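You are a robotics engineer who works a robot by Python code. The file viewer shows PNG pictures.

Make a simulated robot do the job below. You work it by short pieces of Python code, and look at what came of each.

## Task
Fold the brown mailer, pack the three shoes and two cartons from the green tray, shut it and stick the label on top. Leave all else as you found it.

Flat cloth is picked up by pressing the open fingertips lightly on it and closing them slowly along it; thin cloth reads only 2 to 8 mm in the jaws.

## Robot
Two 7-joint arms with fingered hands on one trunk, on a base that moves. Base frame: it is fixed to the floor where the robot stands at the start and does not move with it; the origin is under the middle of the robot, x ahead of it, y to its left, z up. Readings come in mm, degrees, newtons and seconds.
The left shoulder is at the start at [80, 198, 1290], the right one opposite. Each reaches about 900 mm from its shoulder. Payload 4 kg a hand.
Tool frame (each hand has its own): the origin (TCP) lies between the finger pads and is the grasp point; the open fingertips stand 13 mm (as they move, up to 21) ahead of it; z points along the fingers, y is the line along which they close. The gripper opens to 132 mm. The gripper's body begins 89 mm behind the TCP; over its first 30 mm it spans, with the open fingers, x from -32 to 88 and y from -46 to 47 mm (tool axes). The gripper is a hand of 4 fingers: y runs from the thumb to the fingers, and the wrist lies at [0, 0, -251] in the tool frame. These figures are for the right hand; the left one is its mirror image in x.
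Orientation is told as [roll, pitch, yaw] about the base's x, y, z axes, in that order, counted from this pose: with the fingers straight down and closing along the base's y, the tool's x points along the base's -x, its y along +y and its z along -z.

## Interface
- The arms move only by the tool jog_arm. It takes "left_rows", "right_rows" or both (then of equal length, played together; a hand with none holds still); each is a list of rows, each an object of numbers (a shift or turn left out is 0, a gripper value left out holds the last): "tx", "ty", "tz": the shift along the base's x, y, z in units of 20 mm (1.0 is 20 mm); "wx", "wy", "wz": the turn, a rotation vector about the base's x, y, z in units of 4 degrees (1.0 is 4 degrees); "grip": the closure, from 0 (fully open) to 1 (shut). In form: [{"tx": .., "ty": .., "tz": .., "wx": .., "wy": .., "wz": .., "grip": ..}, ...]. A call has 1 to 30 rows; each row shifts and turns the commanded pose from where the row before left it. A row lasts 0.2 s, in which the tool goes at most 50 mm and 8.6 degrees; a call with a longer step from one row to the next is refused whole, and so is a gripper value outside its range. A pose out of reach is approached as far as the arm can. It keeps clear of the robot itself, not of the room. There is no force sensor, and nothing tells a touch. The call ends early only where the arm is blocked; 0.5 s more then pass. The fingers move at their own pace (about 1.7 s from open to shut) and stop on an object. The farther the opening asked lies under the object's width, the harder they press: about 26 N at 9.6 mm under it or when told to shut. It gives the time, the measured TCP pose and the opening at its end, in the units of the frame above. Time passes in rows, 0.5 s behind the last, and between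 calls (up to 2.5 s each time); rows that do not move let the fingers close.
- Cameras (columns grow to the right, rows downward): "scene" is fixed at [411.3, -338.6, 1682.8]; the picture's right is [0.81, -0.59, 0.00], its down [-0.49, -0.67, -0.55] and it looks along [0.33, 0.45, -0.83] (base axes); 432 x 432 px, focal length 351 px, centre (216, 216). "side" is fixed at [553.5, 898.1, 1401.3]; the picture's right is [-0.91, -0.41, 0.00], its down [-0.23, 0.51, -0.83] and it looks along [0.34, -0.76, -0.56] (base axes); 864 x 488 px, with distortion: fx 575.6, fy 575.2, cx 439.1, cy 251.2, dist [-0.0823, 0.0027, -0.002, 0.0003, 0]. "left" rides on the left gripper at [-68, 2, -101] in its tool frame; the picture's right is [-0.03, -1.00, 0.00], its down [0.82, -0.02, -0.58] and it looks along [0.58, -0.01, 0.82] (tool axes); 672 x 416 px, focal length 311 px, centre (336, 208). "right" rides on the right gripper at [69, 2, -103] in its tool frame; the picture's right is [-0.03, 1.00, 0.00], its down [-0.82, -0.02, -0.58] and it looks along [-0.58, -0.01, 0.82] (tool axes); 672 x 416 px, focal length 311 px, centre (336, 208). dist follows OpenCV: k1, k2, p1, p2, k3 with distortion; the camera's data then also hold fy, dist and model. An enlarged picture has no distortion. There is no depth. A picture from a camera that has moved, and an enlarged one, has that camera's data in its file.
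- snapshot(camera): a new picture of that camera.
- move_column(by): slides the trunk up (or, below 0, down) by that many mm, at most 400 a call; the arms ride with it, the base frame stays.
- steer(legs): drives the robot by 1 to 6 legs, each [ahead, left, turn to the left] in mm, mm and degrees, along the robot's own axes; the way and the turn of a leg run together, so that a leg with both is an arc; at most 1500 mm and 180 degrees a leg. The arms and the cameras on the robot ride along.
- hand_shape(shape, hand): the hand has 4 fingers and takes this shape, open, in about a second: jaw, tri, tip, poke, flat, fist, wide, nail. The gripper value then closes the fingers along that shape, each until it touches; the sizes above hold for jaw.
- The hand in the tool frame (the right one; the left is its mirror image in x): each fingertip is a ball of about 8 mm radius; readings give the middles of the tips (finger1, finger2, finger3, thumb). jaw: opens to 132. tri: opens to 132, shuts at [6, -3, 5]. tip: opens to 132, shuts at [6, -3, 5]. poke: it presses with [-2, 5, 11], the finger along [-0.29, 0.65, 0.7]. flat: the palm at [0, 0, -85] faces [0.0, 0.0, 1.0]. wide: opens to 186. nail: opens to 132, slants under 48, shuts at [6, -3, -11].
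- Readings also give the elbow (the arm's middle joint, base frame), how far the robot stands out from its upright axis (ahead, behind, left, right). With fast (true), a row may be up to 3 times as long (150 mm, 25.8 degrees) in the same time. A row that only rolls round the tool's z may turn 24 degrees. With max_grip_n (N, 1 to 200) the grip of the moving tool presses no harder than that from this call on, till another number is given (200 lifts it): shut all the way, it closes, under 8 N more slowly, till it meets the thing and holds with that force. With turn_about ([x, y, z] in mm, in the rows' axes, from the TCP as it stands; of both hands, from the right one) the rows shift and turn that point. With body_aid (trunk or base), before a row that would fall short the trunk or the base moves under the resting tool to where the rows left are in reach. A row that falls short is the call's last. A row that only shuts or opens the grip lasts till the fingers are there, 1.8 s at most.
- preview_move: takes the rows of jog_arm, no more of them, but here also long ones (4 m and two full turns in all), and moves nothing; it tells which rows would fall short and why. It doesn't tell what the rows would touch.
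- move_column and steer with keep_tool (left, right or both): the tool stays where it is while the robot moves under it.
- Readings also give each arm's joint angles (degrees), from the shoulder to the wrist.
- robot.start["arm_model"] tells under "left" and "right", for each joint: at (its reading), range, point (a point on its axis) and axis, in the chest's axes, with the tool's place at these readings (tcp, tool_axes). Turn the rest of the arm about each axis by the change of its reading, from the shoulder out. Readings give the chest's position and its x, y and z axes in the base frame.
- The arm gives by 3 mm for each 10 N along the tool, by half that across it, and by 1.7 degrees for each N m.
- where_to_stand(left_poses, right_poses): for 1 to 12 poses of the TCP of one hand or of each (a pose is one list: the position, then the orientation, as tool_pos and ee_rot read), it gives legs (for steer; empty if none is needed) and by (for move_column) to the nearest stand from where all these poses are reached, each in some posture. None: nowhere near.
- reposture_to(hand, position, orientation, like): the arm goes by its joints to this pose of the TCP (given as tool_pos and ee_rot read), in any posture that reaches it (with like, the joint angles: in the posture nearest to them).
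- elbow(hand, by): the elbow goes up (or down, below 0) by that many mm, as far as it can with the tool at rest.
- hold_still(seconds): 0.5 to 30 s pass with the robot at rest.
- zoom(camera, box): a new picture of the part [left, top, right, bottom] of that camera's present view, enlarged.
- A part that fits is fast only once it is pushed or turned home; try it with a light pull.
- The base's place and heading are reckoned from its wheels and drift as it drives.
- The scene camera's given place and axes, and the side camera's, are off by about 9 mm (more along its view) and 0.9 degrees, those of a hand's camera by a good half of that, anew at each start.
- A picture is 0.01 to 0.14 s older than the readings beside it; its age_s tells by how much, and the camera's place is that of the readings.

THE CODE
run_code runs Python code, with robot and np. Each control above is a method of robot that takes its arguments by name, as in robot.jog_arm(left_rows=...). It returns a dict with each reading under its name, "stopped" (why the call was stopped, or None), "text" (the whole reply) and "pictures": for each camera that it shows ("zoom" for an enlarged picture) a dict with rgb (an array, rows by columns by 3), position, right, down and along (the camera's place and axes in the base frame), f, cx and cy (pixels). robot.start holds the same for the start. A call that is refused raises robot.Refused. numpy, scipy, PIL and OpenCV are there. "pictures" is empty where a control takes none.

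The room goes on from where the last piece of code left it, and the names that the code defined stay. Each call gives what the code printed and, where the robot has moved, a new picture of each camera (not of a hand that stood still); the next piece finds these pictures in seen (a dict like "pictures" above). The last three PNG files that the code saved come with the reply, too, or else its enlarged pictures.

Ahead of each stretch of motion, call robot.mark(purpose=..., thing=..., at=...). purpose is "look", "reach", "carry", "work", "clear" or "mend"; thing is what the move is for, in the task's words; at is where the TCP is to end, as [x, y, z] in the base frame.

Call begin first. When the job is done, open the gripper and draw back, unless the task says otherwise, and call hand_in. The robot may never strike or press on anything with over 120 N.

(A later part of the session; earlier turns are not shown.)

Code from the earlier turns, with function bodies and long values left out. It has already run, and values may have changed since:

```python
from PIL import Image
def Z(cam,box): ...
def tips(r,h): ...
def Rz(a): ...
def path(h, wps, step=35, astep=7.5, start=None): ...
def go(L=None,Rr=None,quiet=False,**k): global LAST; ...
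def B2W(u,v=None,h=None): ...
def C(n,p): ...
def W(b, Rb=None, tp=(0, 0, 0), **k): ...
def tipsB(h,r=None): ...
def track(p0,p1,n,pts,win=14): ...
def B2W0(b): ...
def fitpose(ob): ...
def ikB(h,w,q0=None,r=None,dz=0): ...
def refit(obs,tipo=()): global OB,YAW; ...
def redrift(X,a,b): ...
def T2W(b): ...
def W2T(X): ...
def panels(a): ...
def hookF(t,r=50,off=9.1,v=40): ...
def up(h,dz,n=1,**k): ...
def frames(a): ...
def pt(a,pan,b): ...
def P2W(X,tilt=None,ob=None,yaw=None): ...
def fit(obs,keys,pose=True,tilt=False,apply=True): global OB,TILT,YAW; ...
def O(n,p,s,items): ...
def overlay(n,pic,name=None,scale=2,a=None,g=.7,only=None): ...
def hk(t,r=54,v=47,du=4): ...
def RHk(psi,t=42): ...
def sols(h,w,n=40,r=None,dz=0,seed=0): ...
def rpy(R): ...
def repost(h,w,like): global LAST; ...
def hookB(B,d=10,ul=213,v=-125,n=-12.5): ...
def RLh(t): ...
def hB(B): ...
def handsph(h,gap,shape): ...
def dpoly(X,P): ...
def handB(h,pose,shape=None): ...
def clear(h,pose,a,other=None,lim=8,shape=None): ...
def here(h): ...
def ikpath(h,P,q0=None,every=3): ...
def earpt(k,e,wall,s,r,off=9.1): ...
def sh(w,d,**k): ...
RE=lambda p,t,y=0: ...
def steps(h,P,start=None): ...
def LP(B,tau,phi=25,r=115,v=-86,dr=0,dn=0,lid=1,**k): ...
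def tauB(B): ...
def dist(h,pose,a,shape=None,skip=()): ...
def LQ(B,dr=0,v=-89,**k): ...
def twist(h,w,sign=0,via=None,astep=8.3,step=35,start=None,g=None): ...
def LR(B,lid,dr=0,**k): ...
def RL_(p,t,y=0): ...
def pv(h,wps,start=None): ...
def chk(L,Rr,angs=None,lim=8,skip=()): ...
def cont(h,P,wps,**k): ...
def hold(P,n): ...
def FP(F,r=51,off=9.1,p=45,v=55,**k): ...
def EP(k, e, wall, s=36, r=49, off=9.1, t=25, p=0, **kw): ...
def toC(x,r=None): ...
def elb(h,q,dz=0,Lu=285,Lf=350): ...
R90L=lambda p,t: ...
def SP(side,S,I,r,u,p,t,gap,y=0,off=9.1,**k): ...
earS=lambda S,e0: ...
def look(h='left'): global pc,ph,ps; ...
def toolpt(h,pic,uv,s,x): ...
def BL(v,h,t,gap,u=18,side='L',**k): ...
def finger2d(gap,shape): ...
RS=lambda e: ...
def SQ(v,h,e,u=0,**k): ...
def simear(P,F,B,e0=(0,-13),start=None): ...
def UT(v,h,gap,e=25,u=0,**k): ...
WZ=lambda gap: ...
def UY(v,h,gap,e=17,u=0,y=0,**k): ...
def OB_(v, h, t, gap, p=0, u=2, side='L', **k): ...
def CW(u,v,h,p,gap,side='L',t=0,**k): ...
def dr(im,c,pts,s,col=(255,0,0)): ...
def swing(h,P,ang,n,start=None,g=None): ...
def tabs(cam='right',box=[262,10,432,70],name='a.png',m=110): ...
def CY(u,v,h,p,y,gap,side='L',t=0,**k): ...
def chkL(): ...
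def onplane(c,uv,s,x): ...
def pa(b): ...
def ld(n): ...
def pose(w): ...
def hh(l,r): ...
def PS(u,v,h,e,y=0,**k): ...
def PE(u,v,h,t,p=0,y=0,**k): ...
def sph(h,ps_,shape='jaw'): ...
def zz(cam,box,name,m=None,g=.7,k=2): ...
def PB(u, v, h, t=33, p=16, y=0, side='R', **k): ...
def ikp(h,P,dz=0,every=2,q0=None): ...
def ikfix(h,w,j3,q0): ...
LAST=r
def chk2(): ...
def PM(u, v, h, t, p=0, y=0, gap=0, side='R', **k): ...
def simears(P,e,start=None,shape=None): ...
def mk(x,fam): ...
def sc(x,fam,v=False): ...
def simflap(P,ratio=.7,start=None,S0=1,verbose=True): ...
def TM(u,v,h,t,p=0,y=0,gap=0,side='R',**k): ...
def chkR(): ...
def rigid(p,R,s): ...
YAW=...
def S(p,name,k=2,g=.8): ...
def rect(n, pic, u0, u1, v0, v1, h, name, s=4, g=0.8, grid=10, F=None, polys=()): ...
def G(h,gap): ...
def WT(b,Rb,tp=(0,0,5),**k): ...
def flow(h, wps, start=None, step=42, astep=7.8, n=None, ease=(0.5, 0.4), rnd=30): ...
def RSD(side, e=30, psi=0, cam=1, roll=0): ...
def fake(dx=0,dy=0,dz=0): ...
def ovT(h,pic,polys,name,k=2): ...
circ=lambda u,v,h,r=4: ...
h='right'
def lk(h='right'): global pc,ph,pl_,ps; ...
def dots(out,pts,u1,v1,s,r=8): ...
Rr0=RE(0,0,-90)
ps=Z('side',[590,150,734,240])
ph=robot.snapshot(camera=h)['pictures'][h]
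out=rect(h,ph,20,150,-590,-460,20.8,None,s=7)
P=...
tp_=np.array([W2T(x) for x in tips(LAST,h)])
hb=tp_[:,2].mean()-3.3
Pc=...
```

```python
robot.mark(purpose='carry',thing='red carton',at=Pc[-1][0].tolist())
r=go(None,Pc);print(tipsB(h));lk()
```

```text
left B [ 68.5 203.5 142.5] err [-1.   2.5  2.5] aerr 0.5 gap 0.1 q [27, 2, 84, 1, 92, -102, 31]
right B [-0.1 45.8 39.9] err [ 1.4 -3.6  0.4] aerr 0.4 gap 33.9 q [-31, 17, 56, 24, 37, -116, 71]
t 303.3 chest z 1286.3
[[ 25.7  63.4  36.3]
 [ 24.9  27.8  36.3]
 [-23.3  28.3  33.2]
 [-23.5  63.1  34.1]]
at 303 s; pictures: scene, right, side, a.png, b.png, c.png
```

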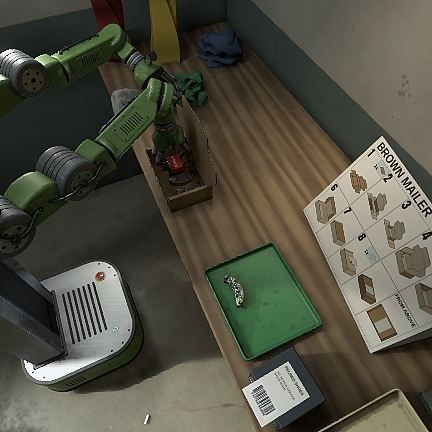

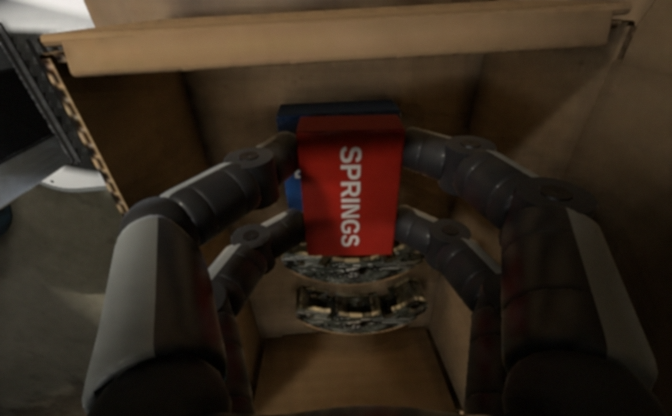

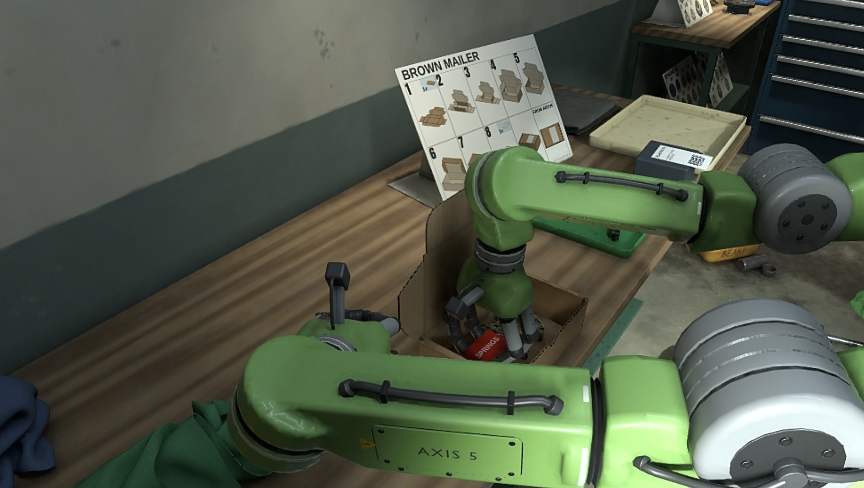

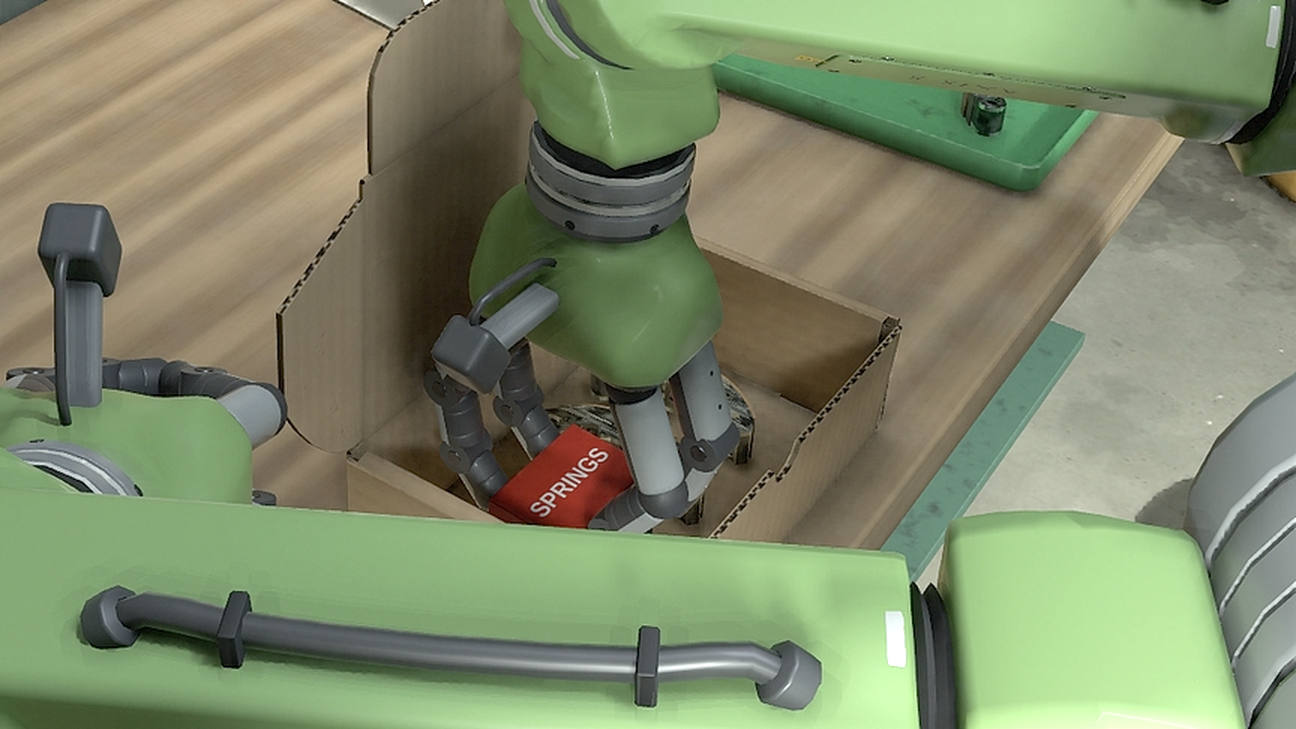

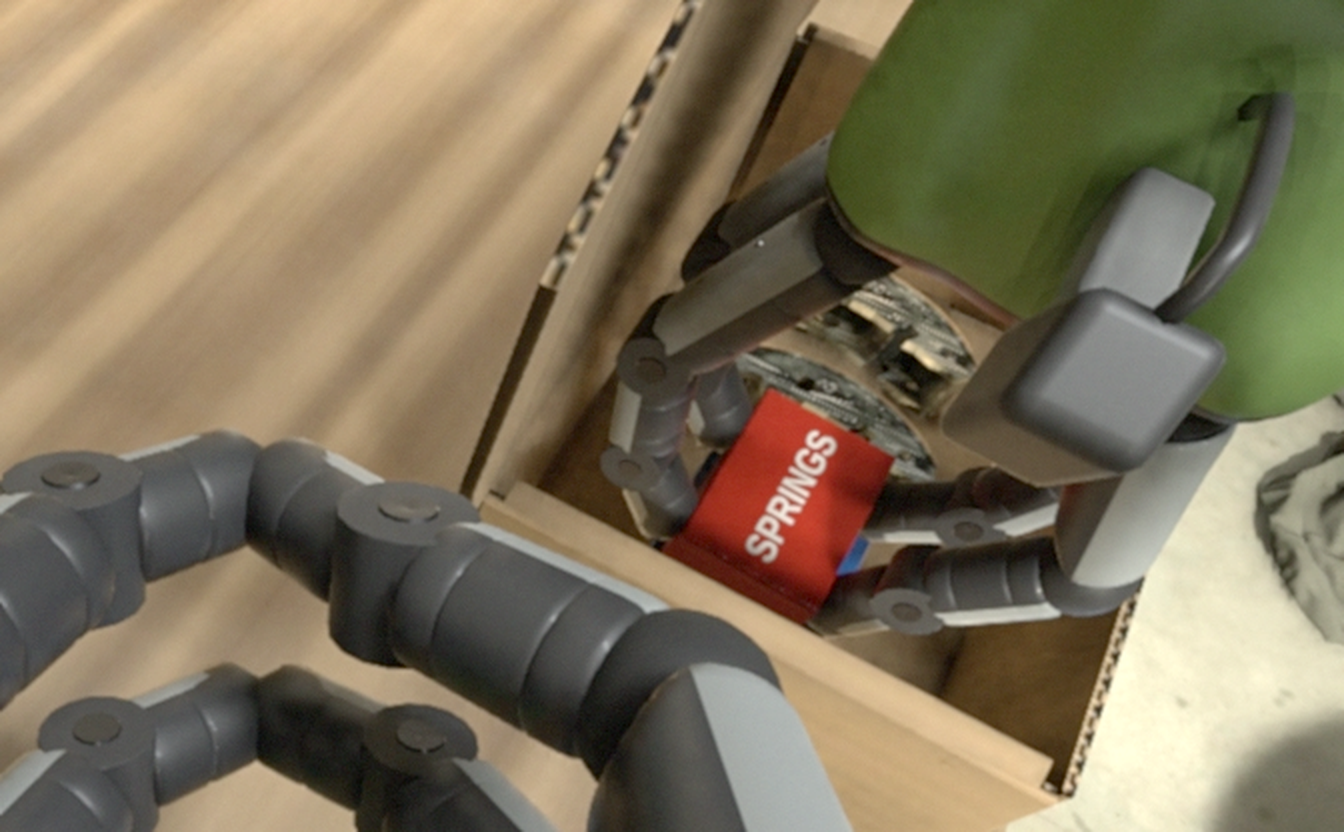

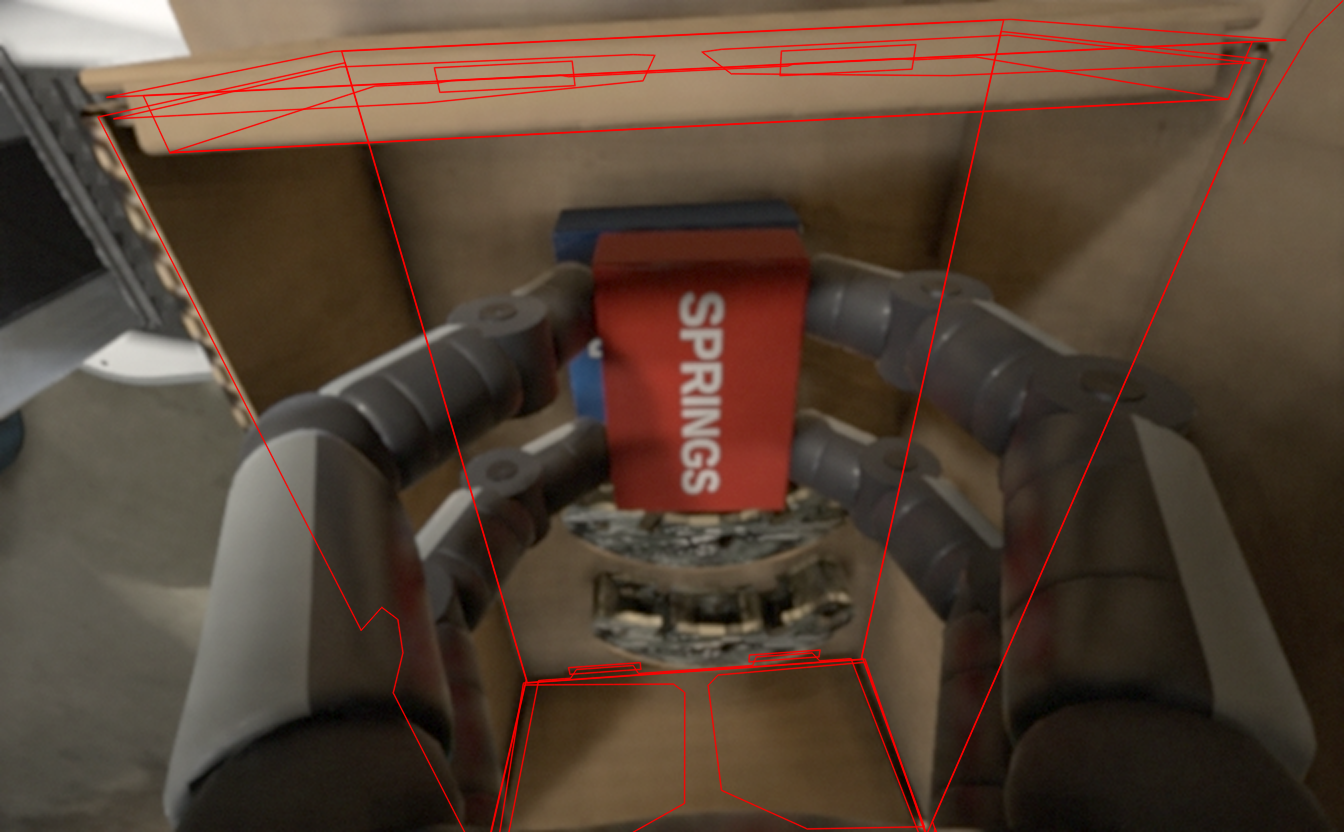

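```python
p,R,g=here(h);p=p+Rz(YAW)@np.array([-2,3,-2.8])
robot.mark(purpose='clear',thing='red carton',at=p.tolist())
r=go(None,[(p,R,g),(p,R,G(h,47))],quiet=True)
P1=flow(h,[W((-9,46,102),RE(0,8,-90),(0,0,5),r=30),W((-22,-200,108),RE(0,11,-90),(0,0,5),g=G(h,40),r=70),WT((92,-395,85),RE(0,7,-90),g=G(h,37),r=45),WT((93,-398,43),RE(0,2,-90))],ease=(.4,.4))
chk(None,P1,lim=4);print(ikp(h,P1,every=4))
robot.mark(purpose='reach',thing='brake shoe',at=P1[-1][0].tolist())
r=go(None,P1)
ph=robot.snapshot(camera=h)['pictures'][h]
out=rect(h,ph,35,155,-465,-335,22.5,None,s=7)
tp_=np.array([W2T(x) for x in tips(LAST,h)]);print(tp_)
Image.fromarray(dots(out,tp_[:,:2],155,-335,7)).save('a.png')
pc=Z('scene',[135,130,225,220]);rect('scene',pc,-80,80,-120,120,21,'b.png',s=5,F=B2W,g=.6)
pl_=Z('left',[400,0,672,260]);S(pl_,'c.png',2,.7)
```

```text
[(0, [-32, 17, 55, 24, 36, -115, 71]), (4, [-25, -5, 79, 36, 41, -127, 71]), (8, [-5, -23, 86, 50, 45, -130, 53]), (12, [16, -11, 78, 45, 49, -130, 32]), (15, [22, 4, 63, 36, 45, -126, 23])]
left B [ 69.5 201.8 142.2] err [-0.4  0.6  2.2] aerr 0.5 gap 0.1 q [27, 2, 84, 1, 92, -102, 31]
right B [   9.8 -408.2   46.7] err [ 3.  -0.6 -1.3] aerr 0.3 gap 38.2 q [22, 4, 62, 36, 45, -126, 24]
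t 309.0 chest z 1285.9
[[ 122.9 -380.    42.1]
 [ 122.9 -415.9   42.9]
 [  68.8 -415.9   41.4]
 [  69.6 -380.6   40.7]]
at 309 s; pictures: scene, right, side, a.png, b.png, c.png
```

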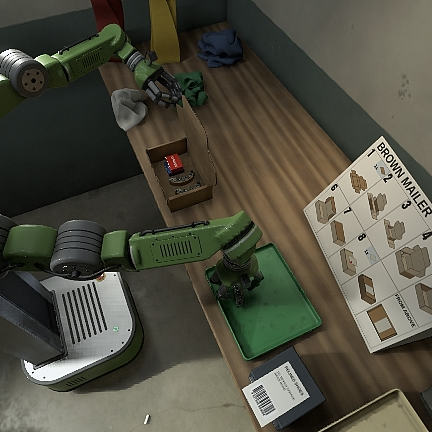

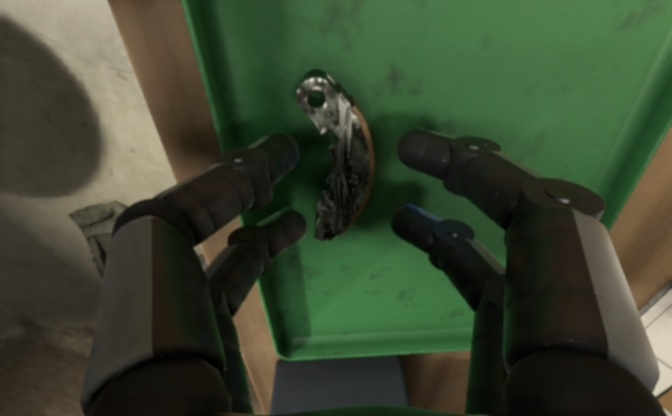

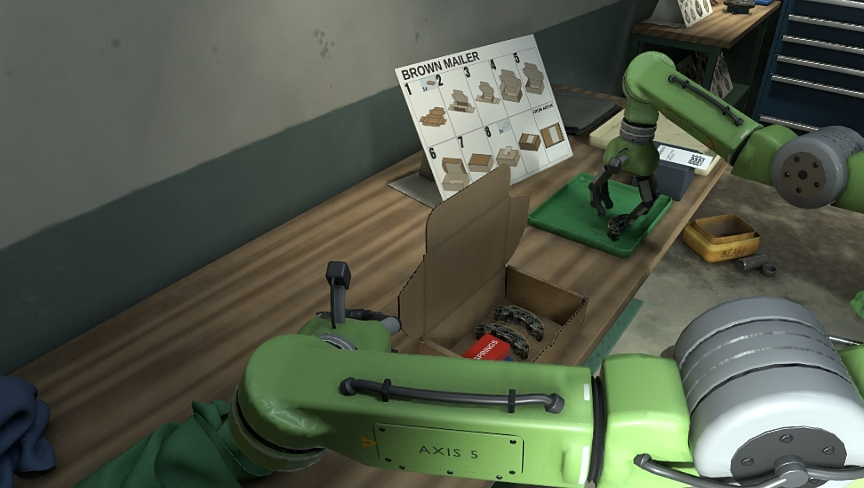

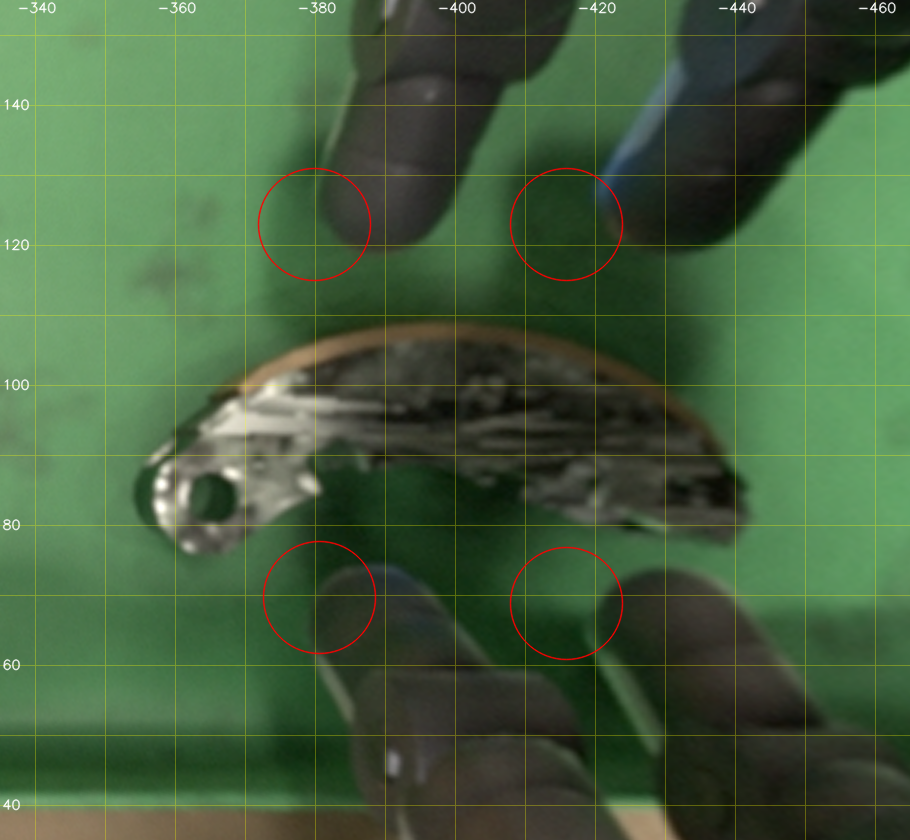

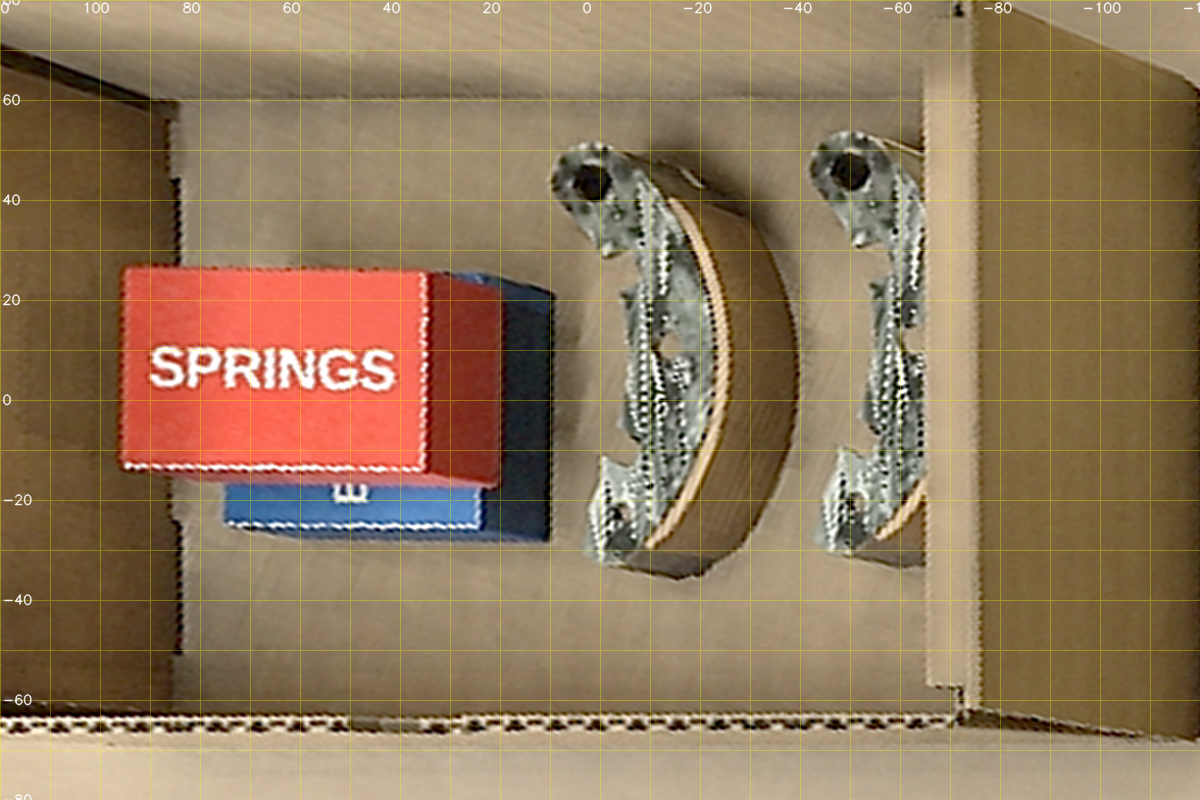

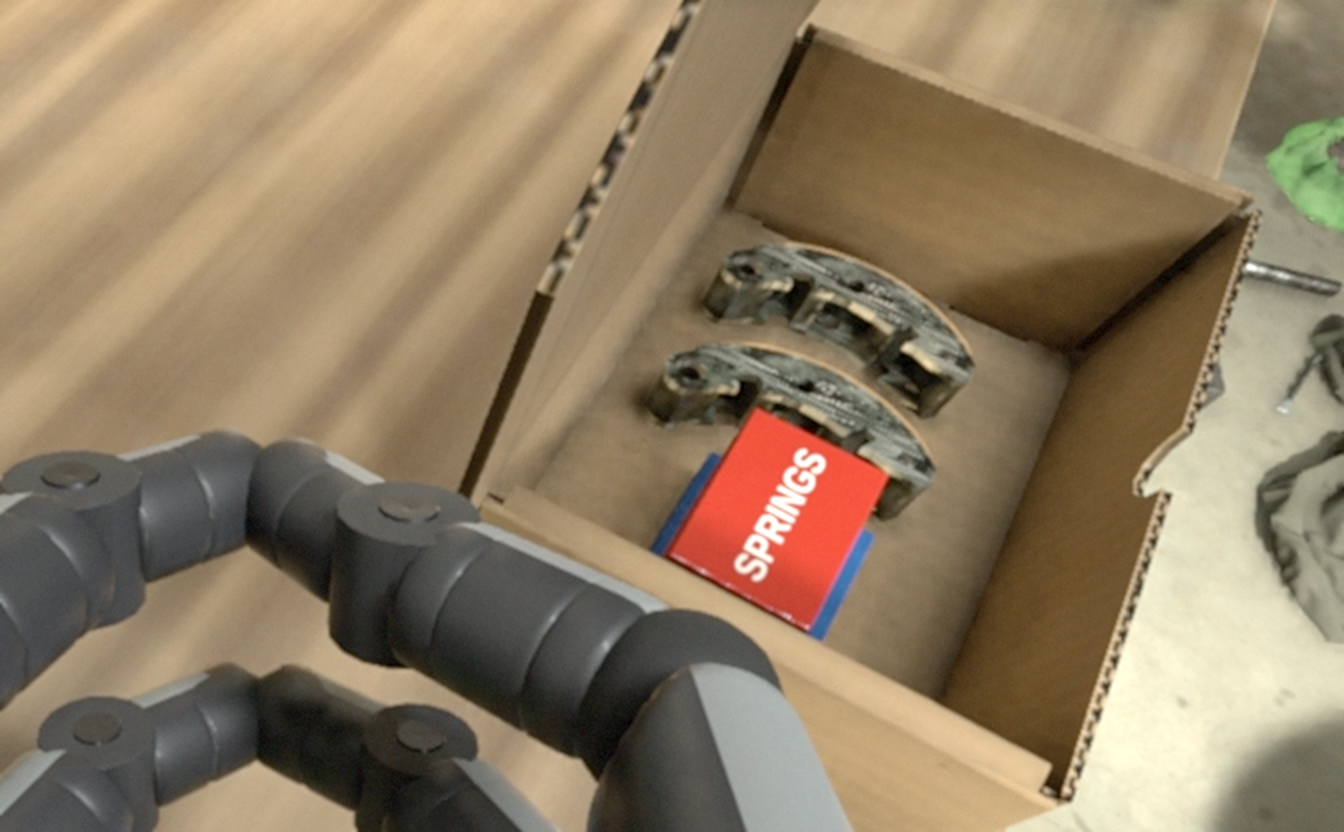

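```python
Pd=flow(h,[WT((91,-398.5,18),RE(0,2,-90),g=G(h,38))],step=20)
robot.mark(purpose='reach',thing='brake shoe',at=Pd[-1][0].tolist())
r=go(None,Pd+[(Pd[-1][0],Pd[-1][1],G(h,2))],max_grip_n=20)
tp_=np.array([W2T(x) for x in tips(LAST,h)]);print(tp_);hb=tp_[:,2].mean()-3.3
Pc=flow(h,[WT((90,-395,75),RE(0,5,-90),r=30),W((-20,-220,112),RE(0,11,-90),(0,0,5),r=70),W((-8,-40,112),RE(0,9,-90),(0,0,5),r=35),W((1,-38,21.7+hb+1.5),RE(0,3,-90),(0,0,5))],ease=(.45,.25))
chk(None,[(p,R,G(h,30)) for p,R,g in Pc],lim=5);print(ikp(h,Pc,every=4))
if not r['stopped'] and 15<LAST['right_finger_gap']<23:
    robot.mark(purpose='carry',thing='brake shoe',at=Pc[-1][0].tolist())
    r=go(None,Pc);print(tipsB(h),21.7+hb);lk()
```

```text
left B [ 69.5 201.7 142.2] err [-0.4  0.5  2.2] aerr 0.5 gap 0.1 q [27, 2, 84, 1, 92, -102, 31]
right B [   8.5 -408.9   21.7] err [ 3.7 -1.  -1.3] aerr 0.3 gap 18.6 q [22, 4, 59, 37, 43, -122, 21]
t 311.9 chest z 1285.9
[[ 113.5 -380.6   18.2]
 [ 110.9 -417.    16.5]
 [  78.6 -416.9   16.5]
 [  80.1 -381.1   16.8]]
[(0, [22, 4, 59, 38, 43, -122, 21]), (4, [11, -16, 81, 47, 49, -131, 39]), (8, [-12, -19, 86, 46, 45, -130, 61]), (12, [-23, 2, 69, 31, 40, -122, 66]), (13, [-23, 4, 66, 30, 40, -120, 65])]
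left B [ 68.9 203.  141.1] err [-0.7  1.9  1.1] aerr 0.5 gap 0.1 q [27, 2, 84, 1, 92, -102, 31]
right B [  3.8 -37.2  42.6] err [3.2 0.  0.7] aerr 0.2 gap 18.7 q [-23, 5, 66, 29, 39, -120, 65]
t 315.7 chest z 1284.9
[[ 22.7 -19.1  39.5]
 [ 20.3 -55.5  37.8]
 [-12.  -55.6  37.1]
 [ -9.6 -19.2  38.1]] 35.40216914647774
at 316 s; pictures: scene, right, side, a.png, b.png, c.png
```

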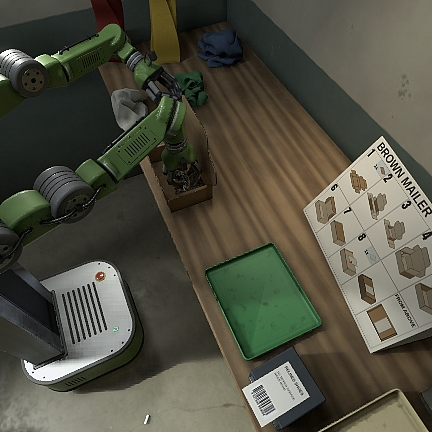

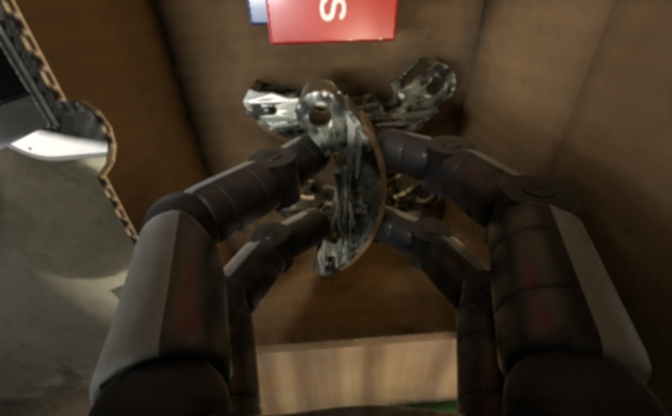

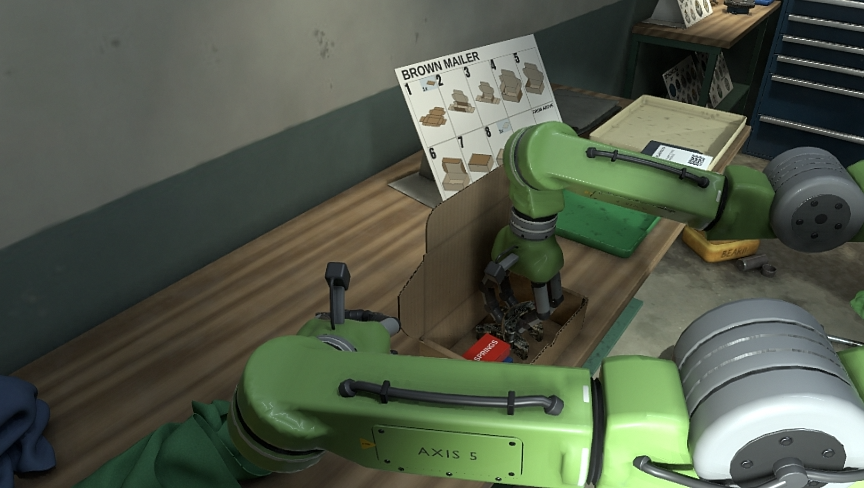

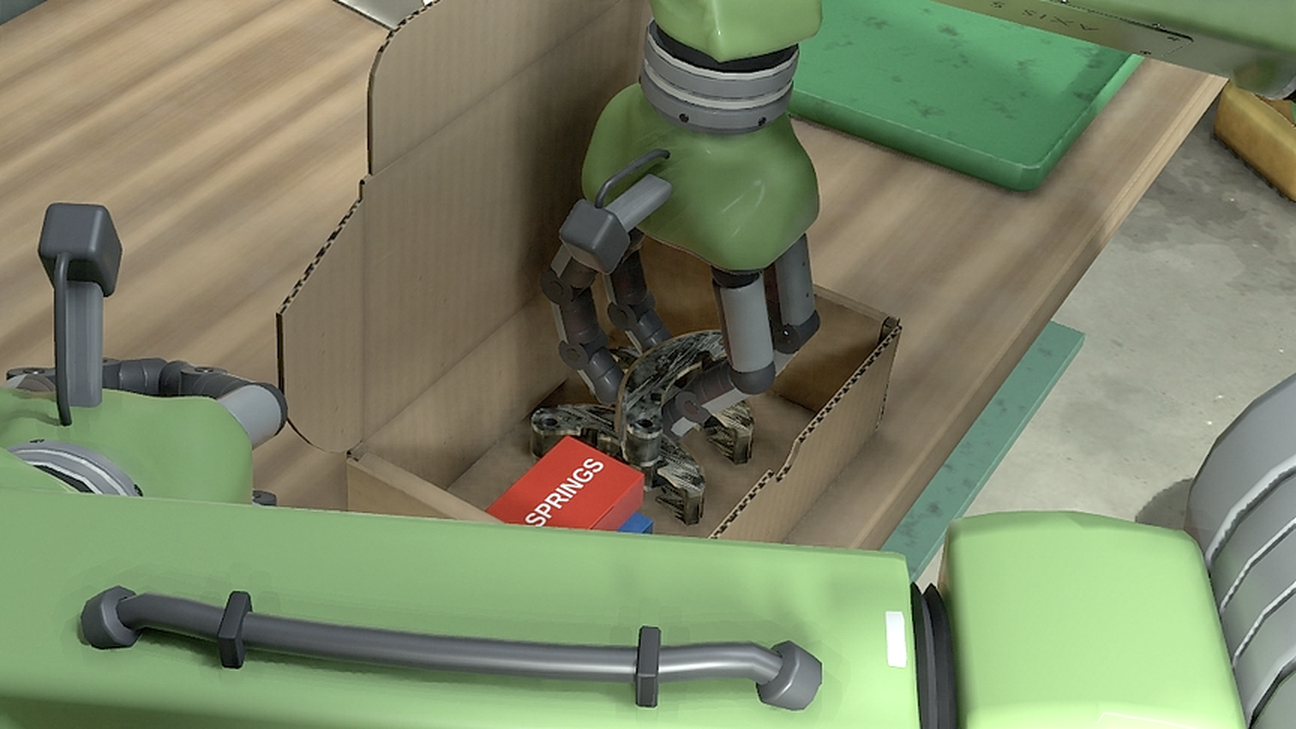

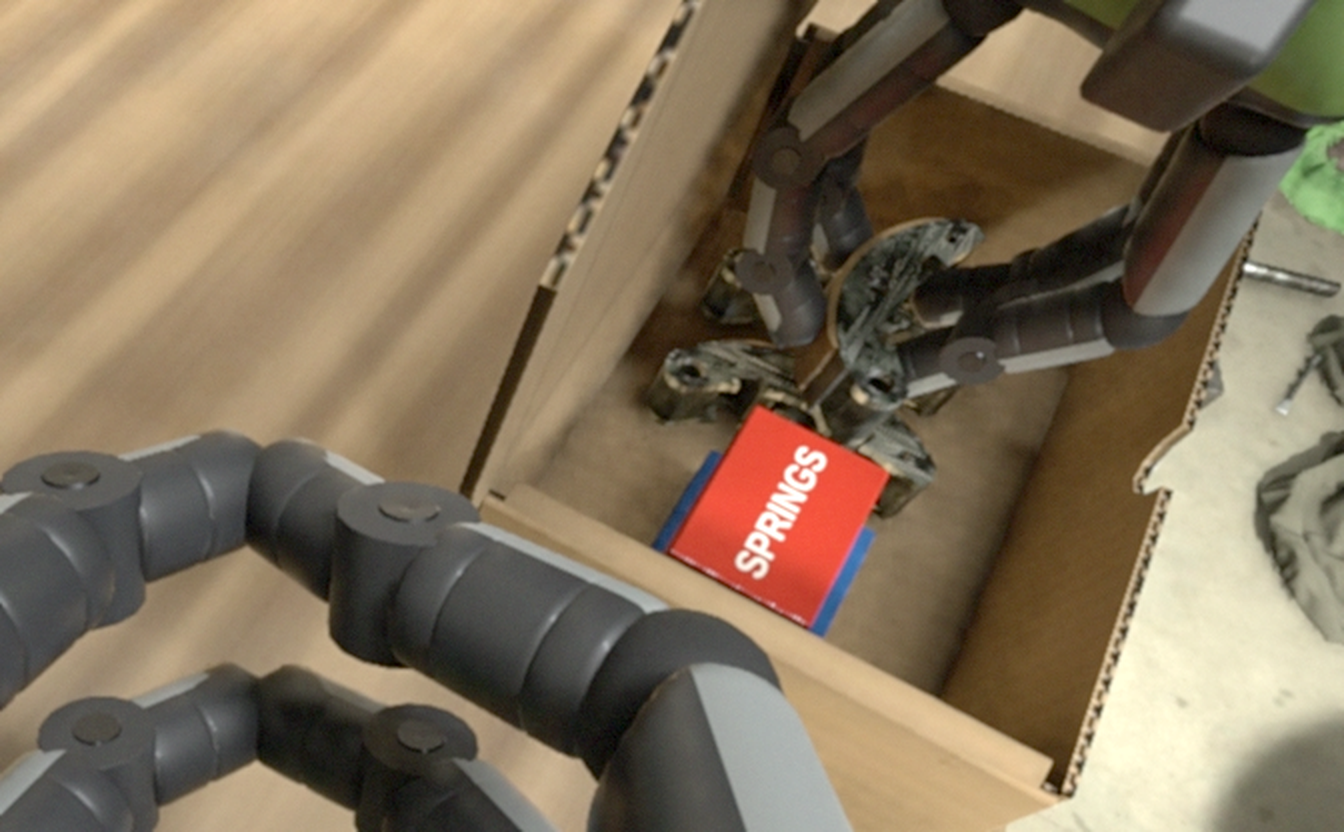

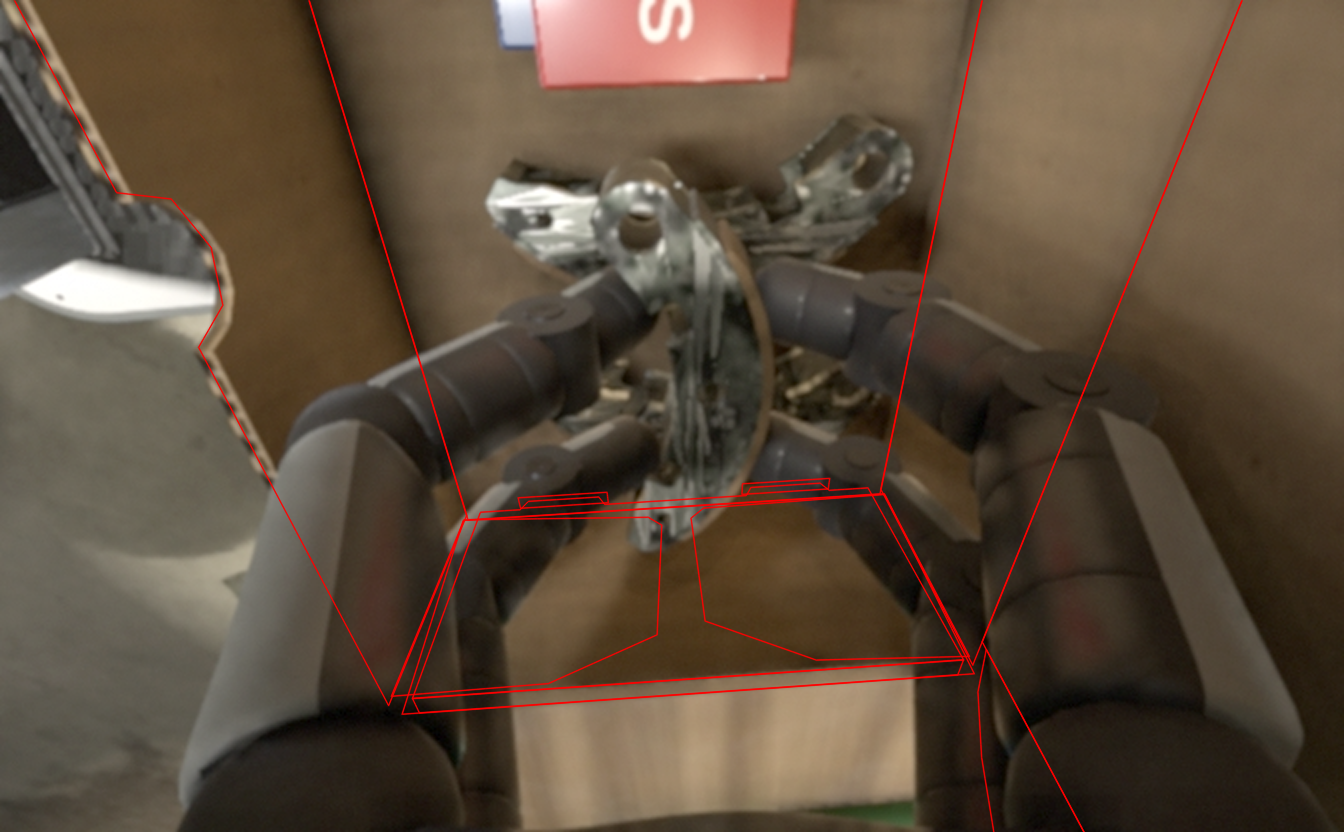

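```python
qL=[20,0,70,25,95,-110,35];qRs=[6,10,60,25,95,-110,35];qT=[-20,-20,80,50,40,-90,60]
poses={
'Rhold':('right',W((67,-78,140),RSD('R',35,3),(0,0,5)),qRs),
'Rstart':('right',W((105,-160,146),RSD('R',8,38),(0,0,5)),qRs),
'Rmid':('right',W((52,-110,146),RSD('R',8,20),(0,0,5)),qRs),
'Rend':('right',W((63,-68,146),RSD('R',8,6),(0,0,5)),qRs),
'Lstart':('left',W((105,160,146),RSD('L',8,38),(0,0,5)),qL),
'Lmid':('left',W((52,110,146),RSD('L',8,20),(0,0,5)),qL),
'Lend':('left',W((63,68,146),RSD('L',8,6),(0,0,5)),qL),
'Lend15':('left',W((63,68,146),RSD('L',12,15),(0,0,5)),qL),
'Lbrace':('left',W((0,80,36),RSD('L',35,0),(0,0,5)),qL),
'tuck0':('right',W((75,20,258),RE(0,50,-90),(0,0,5)),qT),
'tuck1':('right',W((10,20,200),RE(0,50,-90),(0,0,5)),qT),
'tuck2':('right',W((-67,20,76),RE(0,55,-90),(0,0,5)),qT),
'press':('right',W((-45,0,72),RE(0,25,-90),(0,0,5)),qT),
}
for st in((0,0,0),(0,0,-70),(0,0,-130)):
    print(st);r=fake(*st)
    for k,(hh_,w,q0) in poses.items():
        q,e=ikB(hh_,w,q0,r)
        print('  ',k,q.round().astype(int).tolist(),'' if e<1 else 'SHORT %.0f'%e)
```

```text
(0, 0, 0)
   Rhold [7, 13, 62, 21, 95, -117, 43] 
   Rstart [18, -12, 63, 38, 105, -81, 25] 
   Rmid [16, -9, 64, 31, 114, -101, 29] 
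   Rend [11, 13, 51, 18, 119, -113, 29] 
   Lstart [24, 1, 60, 25, 111, -93, 24] 
   Lmid [22, 4, 61, 18, 119, -113, 29] 
   Lend [16, 27, 43, 6, 122, -124, 27] 
   Lend15 [16, 8, 59, 16, 114, -112, 30] 
   Lbrace [14, 8, 57, 17, 95, -122, 26] 
   tuck0 [-36, -8, 82, 49, 1, -97, 61] 
   tuck1 [-42, -26, 83, 60, -4, -95, 67] 
   tuck2 [-53, -40, 71, 68, -24, -81, 84] 
   press [-36, -27, 83, 50, 18, -104, 69] 
(0, 0, -70)
   Rhold [7, 14, 70, 20, 99, -124, 53] 
   Rstart [18, -15, 73, 41, 102, -83, 36] 
   Rmid [16, -12, 75, 34, 114, -103, 39] 
   Rend [11, 8, 63, 21, 120, -115, 39] 
   Lstart [24, -3, 71, 27, 109, -94, 34] 
   Lmid [22, 0, 72, 20, 120, -115, 40] 
   Lend [16, 21, 58, 8, 126, -127, 39] 
   Lend15 [16, 5, 70, 18, 116, -115, 40] 
   Lbrace [14, 4, 70, 17, 101, -130, 38] 
   tuck0 [-36, 0, 87, 44, 6, -106, 61] 
   tuck1 [-42, -22, 90, 58, 1, -105, 67] 
   tuck2 [-53, -43, 80, 72, -18, -89, 80] 
   press [-36, -26, 92, 49, 24, -116, 73] 
(0, 0, -130)
   Rhold [7, 17, 75, 17, 104, -129, 62] 
   Rstart [18, -16, 80, 42, 101, -85, 44] 
   Rmid [16, -13, 82, 35, 114, -105, 47] 
   Rend [11, 7, 70, 22, 121, -116, 48] 
   Lstart [24, -4, 78, 27, 109, -96, 42] 
   Lmid [22, -1, 79, 21, 122, -117, 48] 
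   Lend [16, 19, 66, 8, 128, -128, 48] 
   Lend15 [16, 5, 77, 18, 118, -117, 49] 
   Lbrace [14, 4, 79, 15, 107, -137, 48] 
   tuck0 [-36, 9, 88, 40, 10, -114, 62] 
   tuck1 [-42, -12, 89, 59, 7, -116, 67] 
   tuck2 [-53, -43, 87, 73, -13, -97, 77] 
   press [-36, -20, 92, 52, 32, -131, 79]
at 316 s; pictures: none, as the robot has not moved
```

```python
p,R,g=here(h);p=p+Rz(YAW)@np.array([0,0,-3.2])
robot.mark(purpose='clear',thing='brake shoe',at=p.tolist())
r=go(None,[(p,R,g),(p,R,G(h,32))],quiet=True)
P1=flow(h,[W((-5,-42,100),RE(-3,7,-90),(0,0,5),r=30),W((-4,-135,135),RE(-35,6,-90),(0,0,5),r=40),W((32,-196,146),RSD('R',37,5),(0,0,5),g=G(h,30),r=25),W((65,-192,146),RSD('R',35,3),(0,0,5),r=15),W((65,-160,143),RSD('R',35,3),(0,0,5),g=G(h,28))],ease=(.4,.5),step=38)
chk(None,P1,lim=7);print(ikp(h,P1,every=3))
```

```text
[(0, [-22, 4, 66, 29, 39, -119, 65]), (3, [-16, -9, 83, 37, 52, -125, 64]), (6, [5, -15, 87, 37, 77, -126, 52]), (9, [20, 9, 71, 16, 101, -132, 44]), (11, [16, 17, 62, 15, 100, -126, 41])]
at 317 s; pictures: scene, right, side
```

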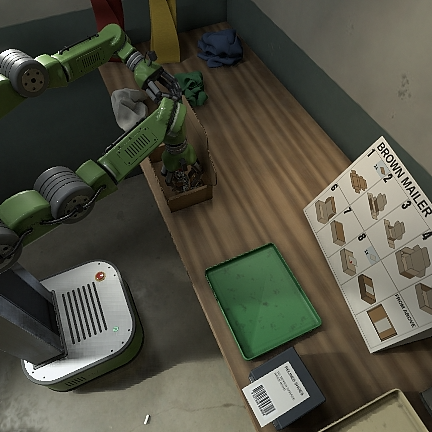

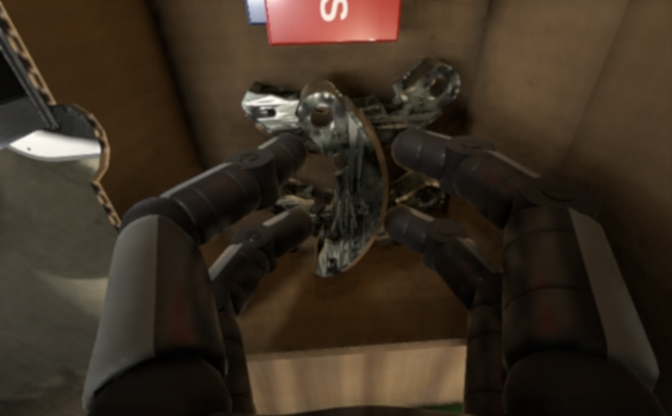

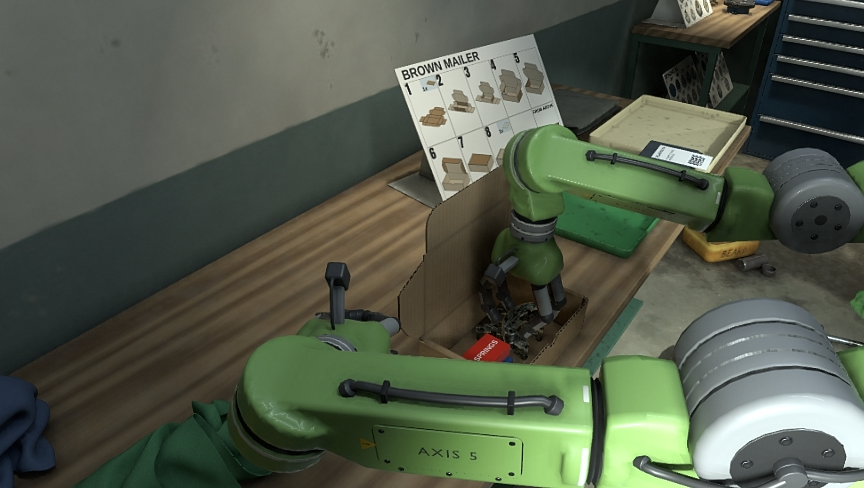

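```python
P1=flow(h,[W((-5,-42,100),RE(-3,7,-90),(0,0,5),r=30),W((-4,-135,135),RE(-35,10,-90),(0,0,5),r=40),W((32,-196,146),RSD('R',35,14),(0,0,5),g=G(h,30),r=25),W((64,-192,146),RSD('R',35,9),(0,0,5),r=15),W((64,-158,143),RSD('R',35,4),(0,0,5),g=G(h,28))],ease=(.4,.5),step=38)
chk(None,P1,lim=6)
robot.mark(purpose='reach',thing='lid of the mailer',at=P1[-1][0].tolist())
r=go(None,P1);print(tipsB(h))
ps=Z('side',[335,150,635,400]);overlay('side',ps,'a.png',1.5)
pc=Z('scene',[125,80,275,230]);overlay('scene',pc,'b.png',2.5)
ph=robot.snapshot(camera=h)['pictures'][h];overlay(h,ph,'c.png',2)
```

```text
left B [ 67.8 201.8 141.3] err [-2.1  1.   1.3] aerr 0.5 gap 0.1 q [27, 2, 84, 1, 92, -102, 31]
right B [  68.1 -160.8  145.2] err [ 4.6  0.2 -0.7] aerr 0.4 gap 27.7 q [16, 16, 62, 16, 99, -125, 42]
t 320.5 chest z 1283.4
[[  91.1 -147.7  157.5]
 [  89.4 -168.2  127.3]
 [  45.6 -164.3  126.5]
 [  46.7 -144.2  157.1]]
at 321 s; pictures: scene, right, side, a.png, b.png, c.png
```

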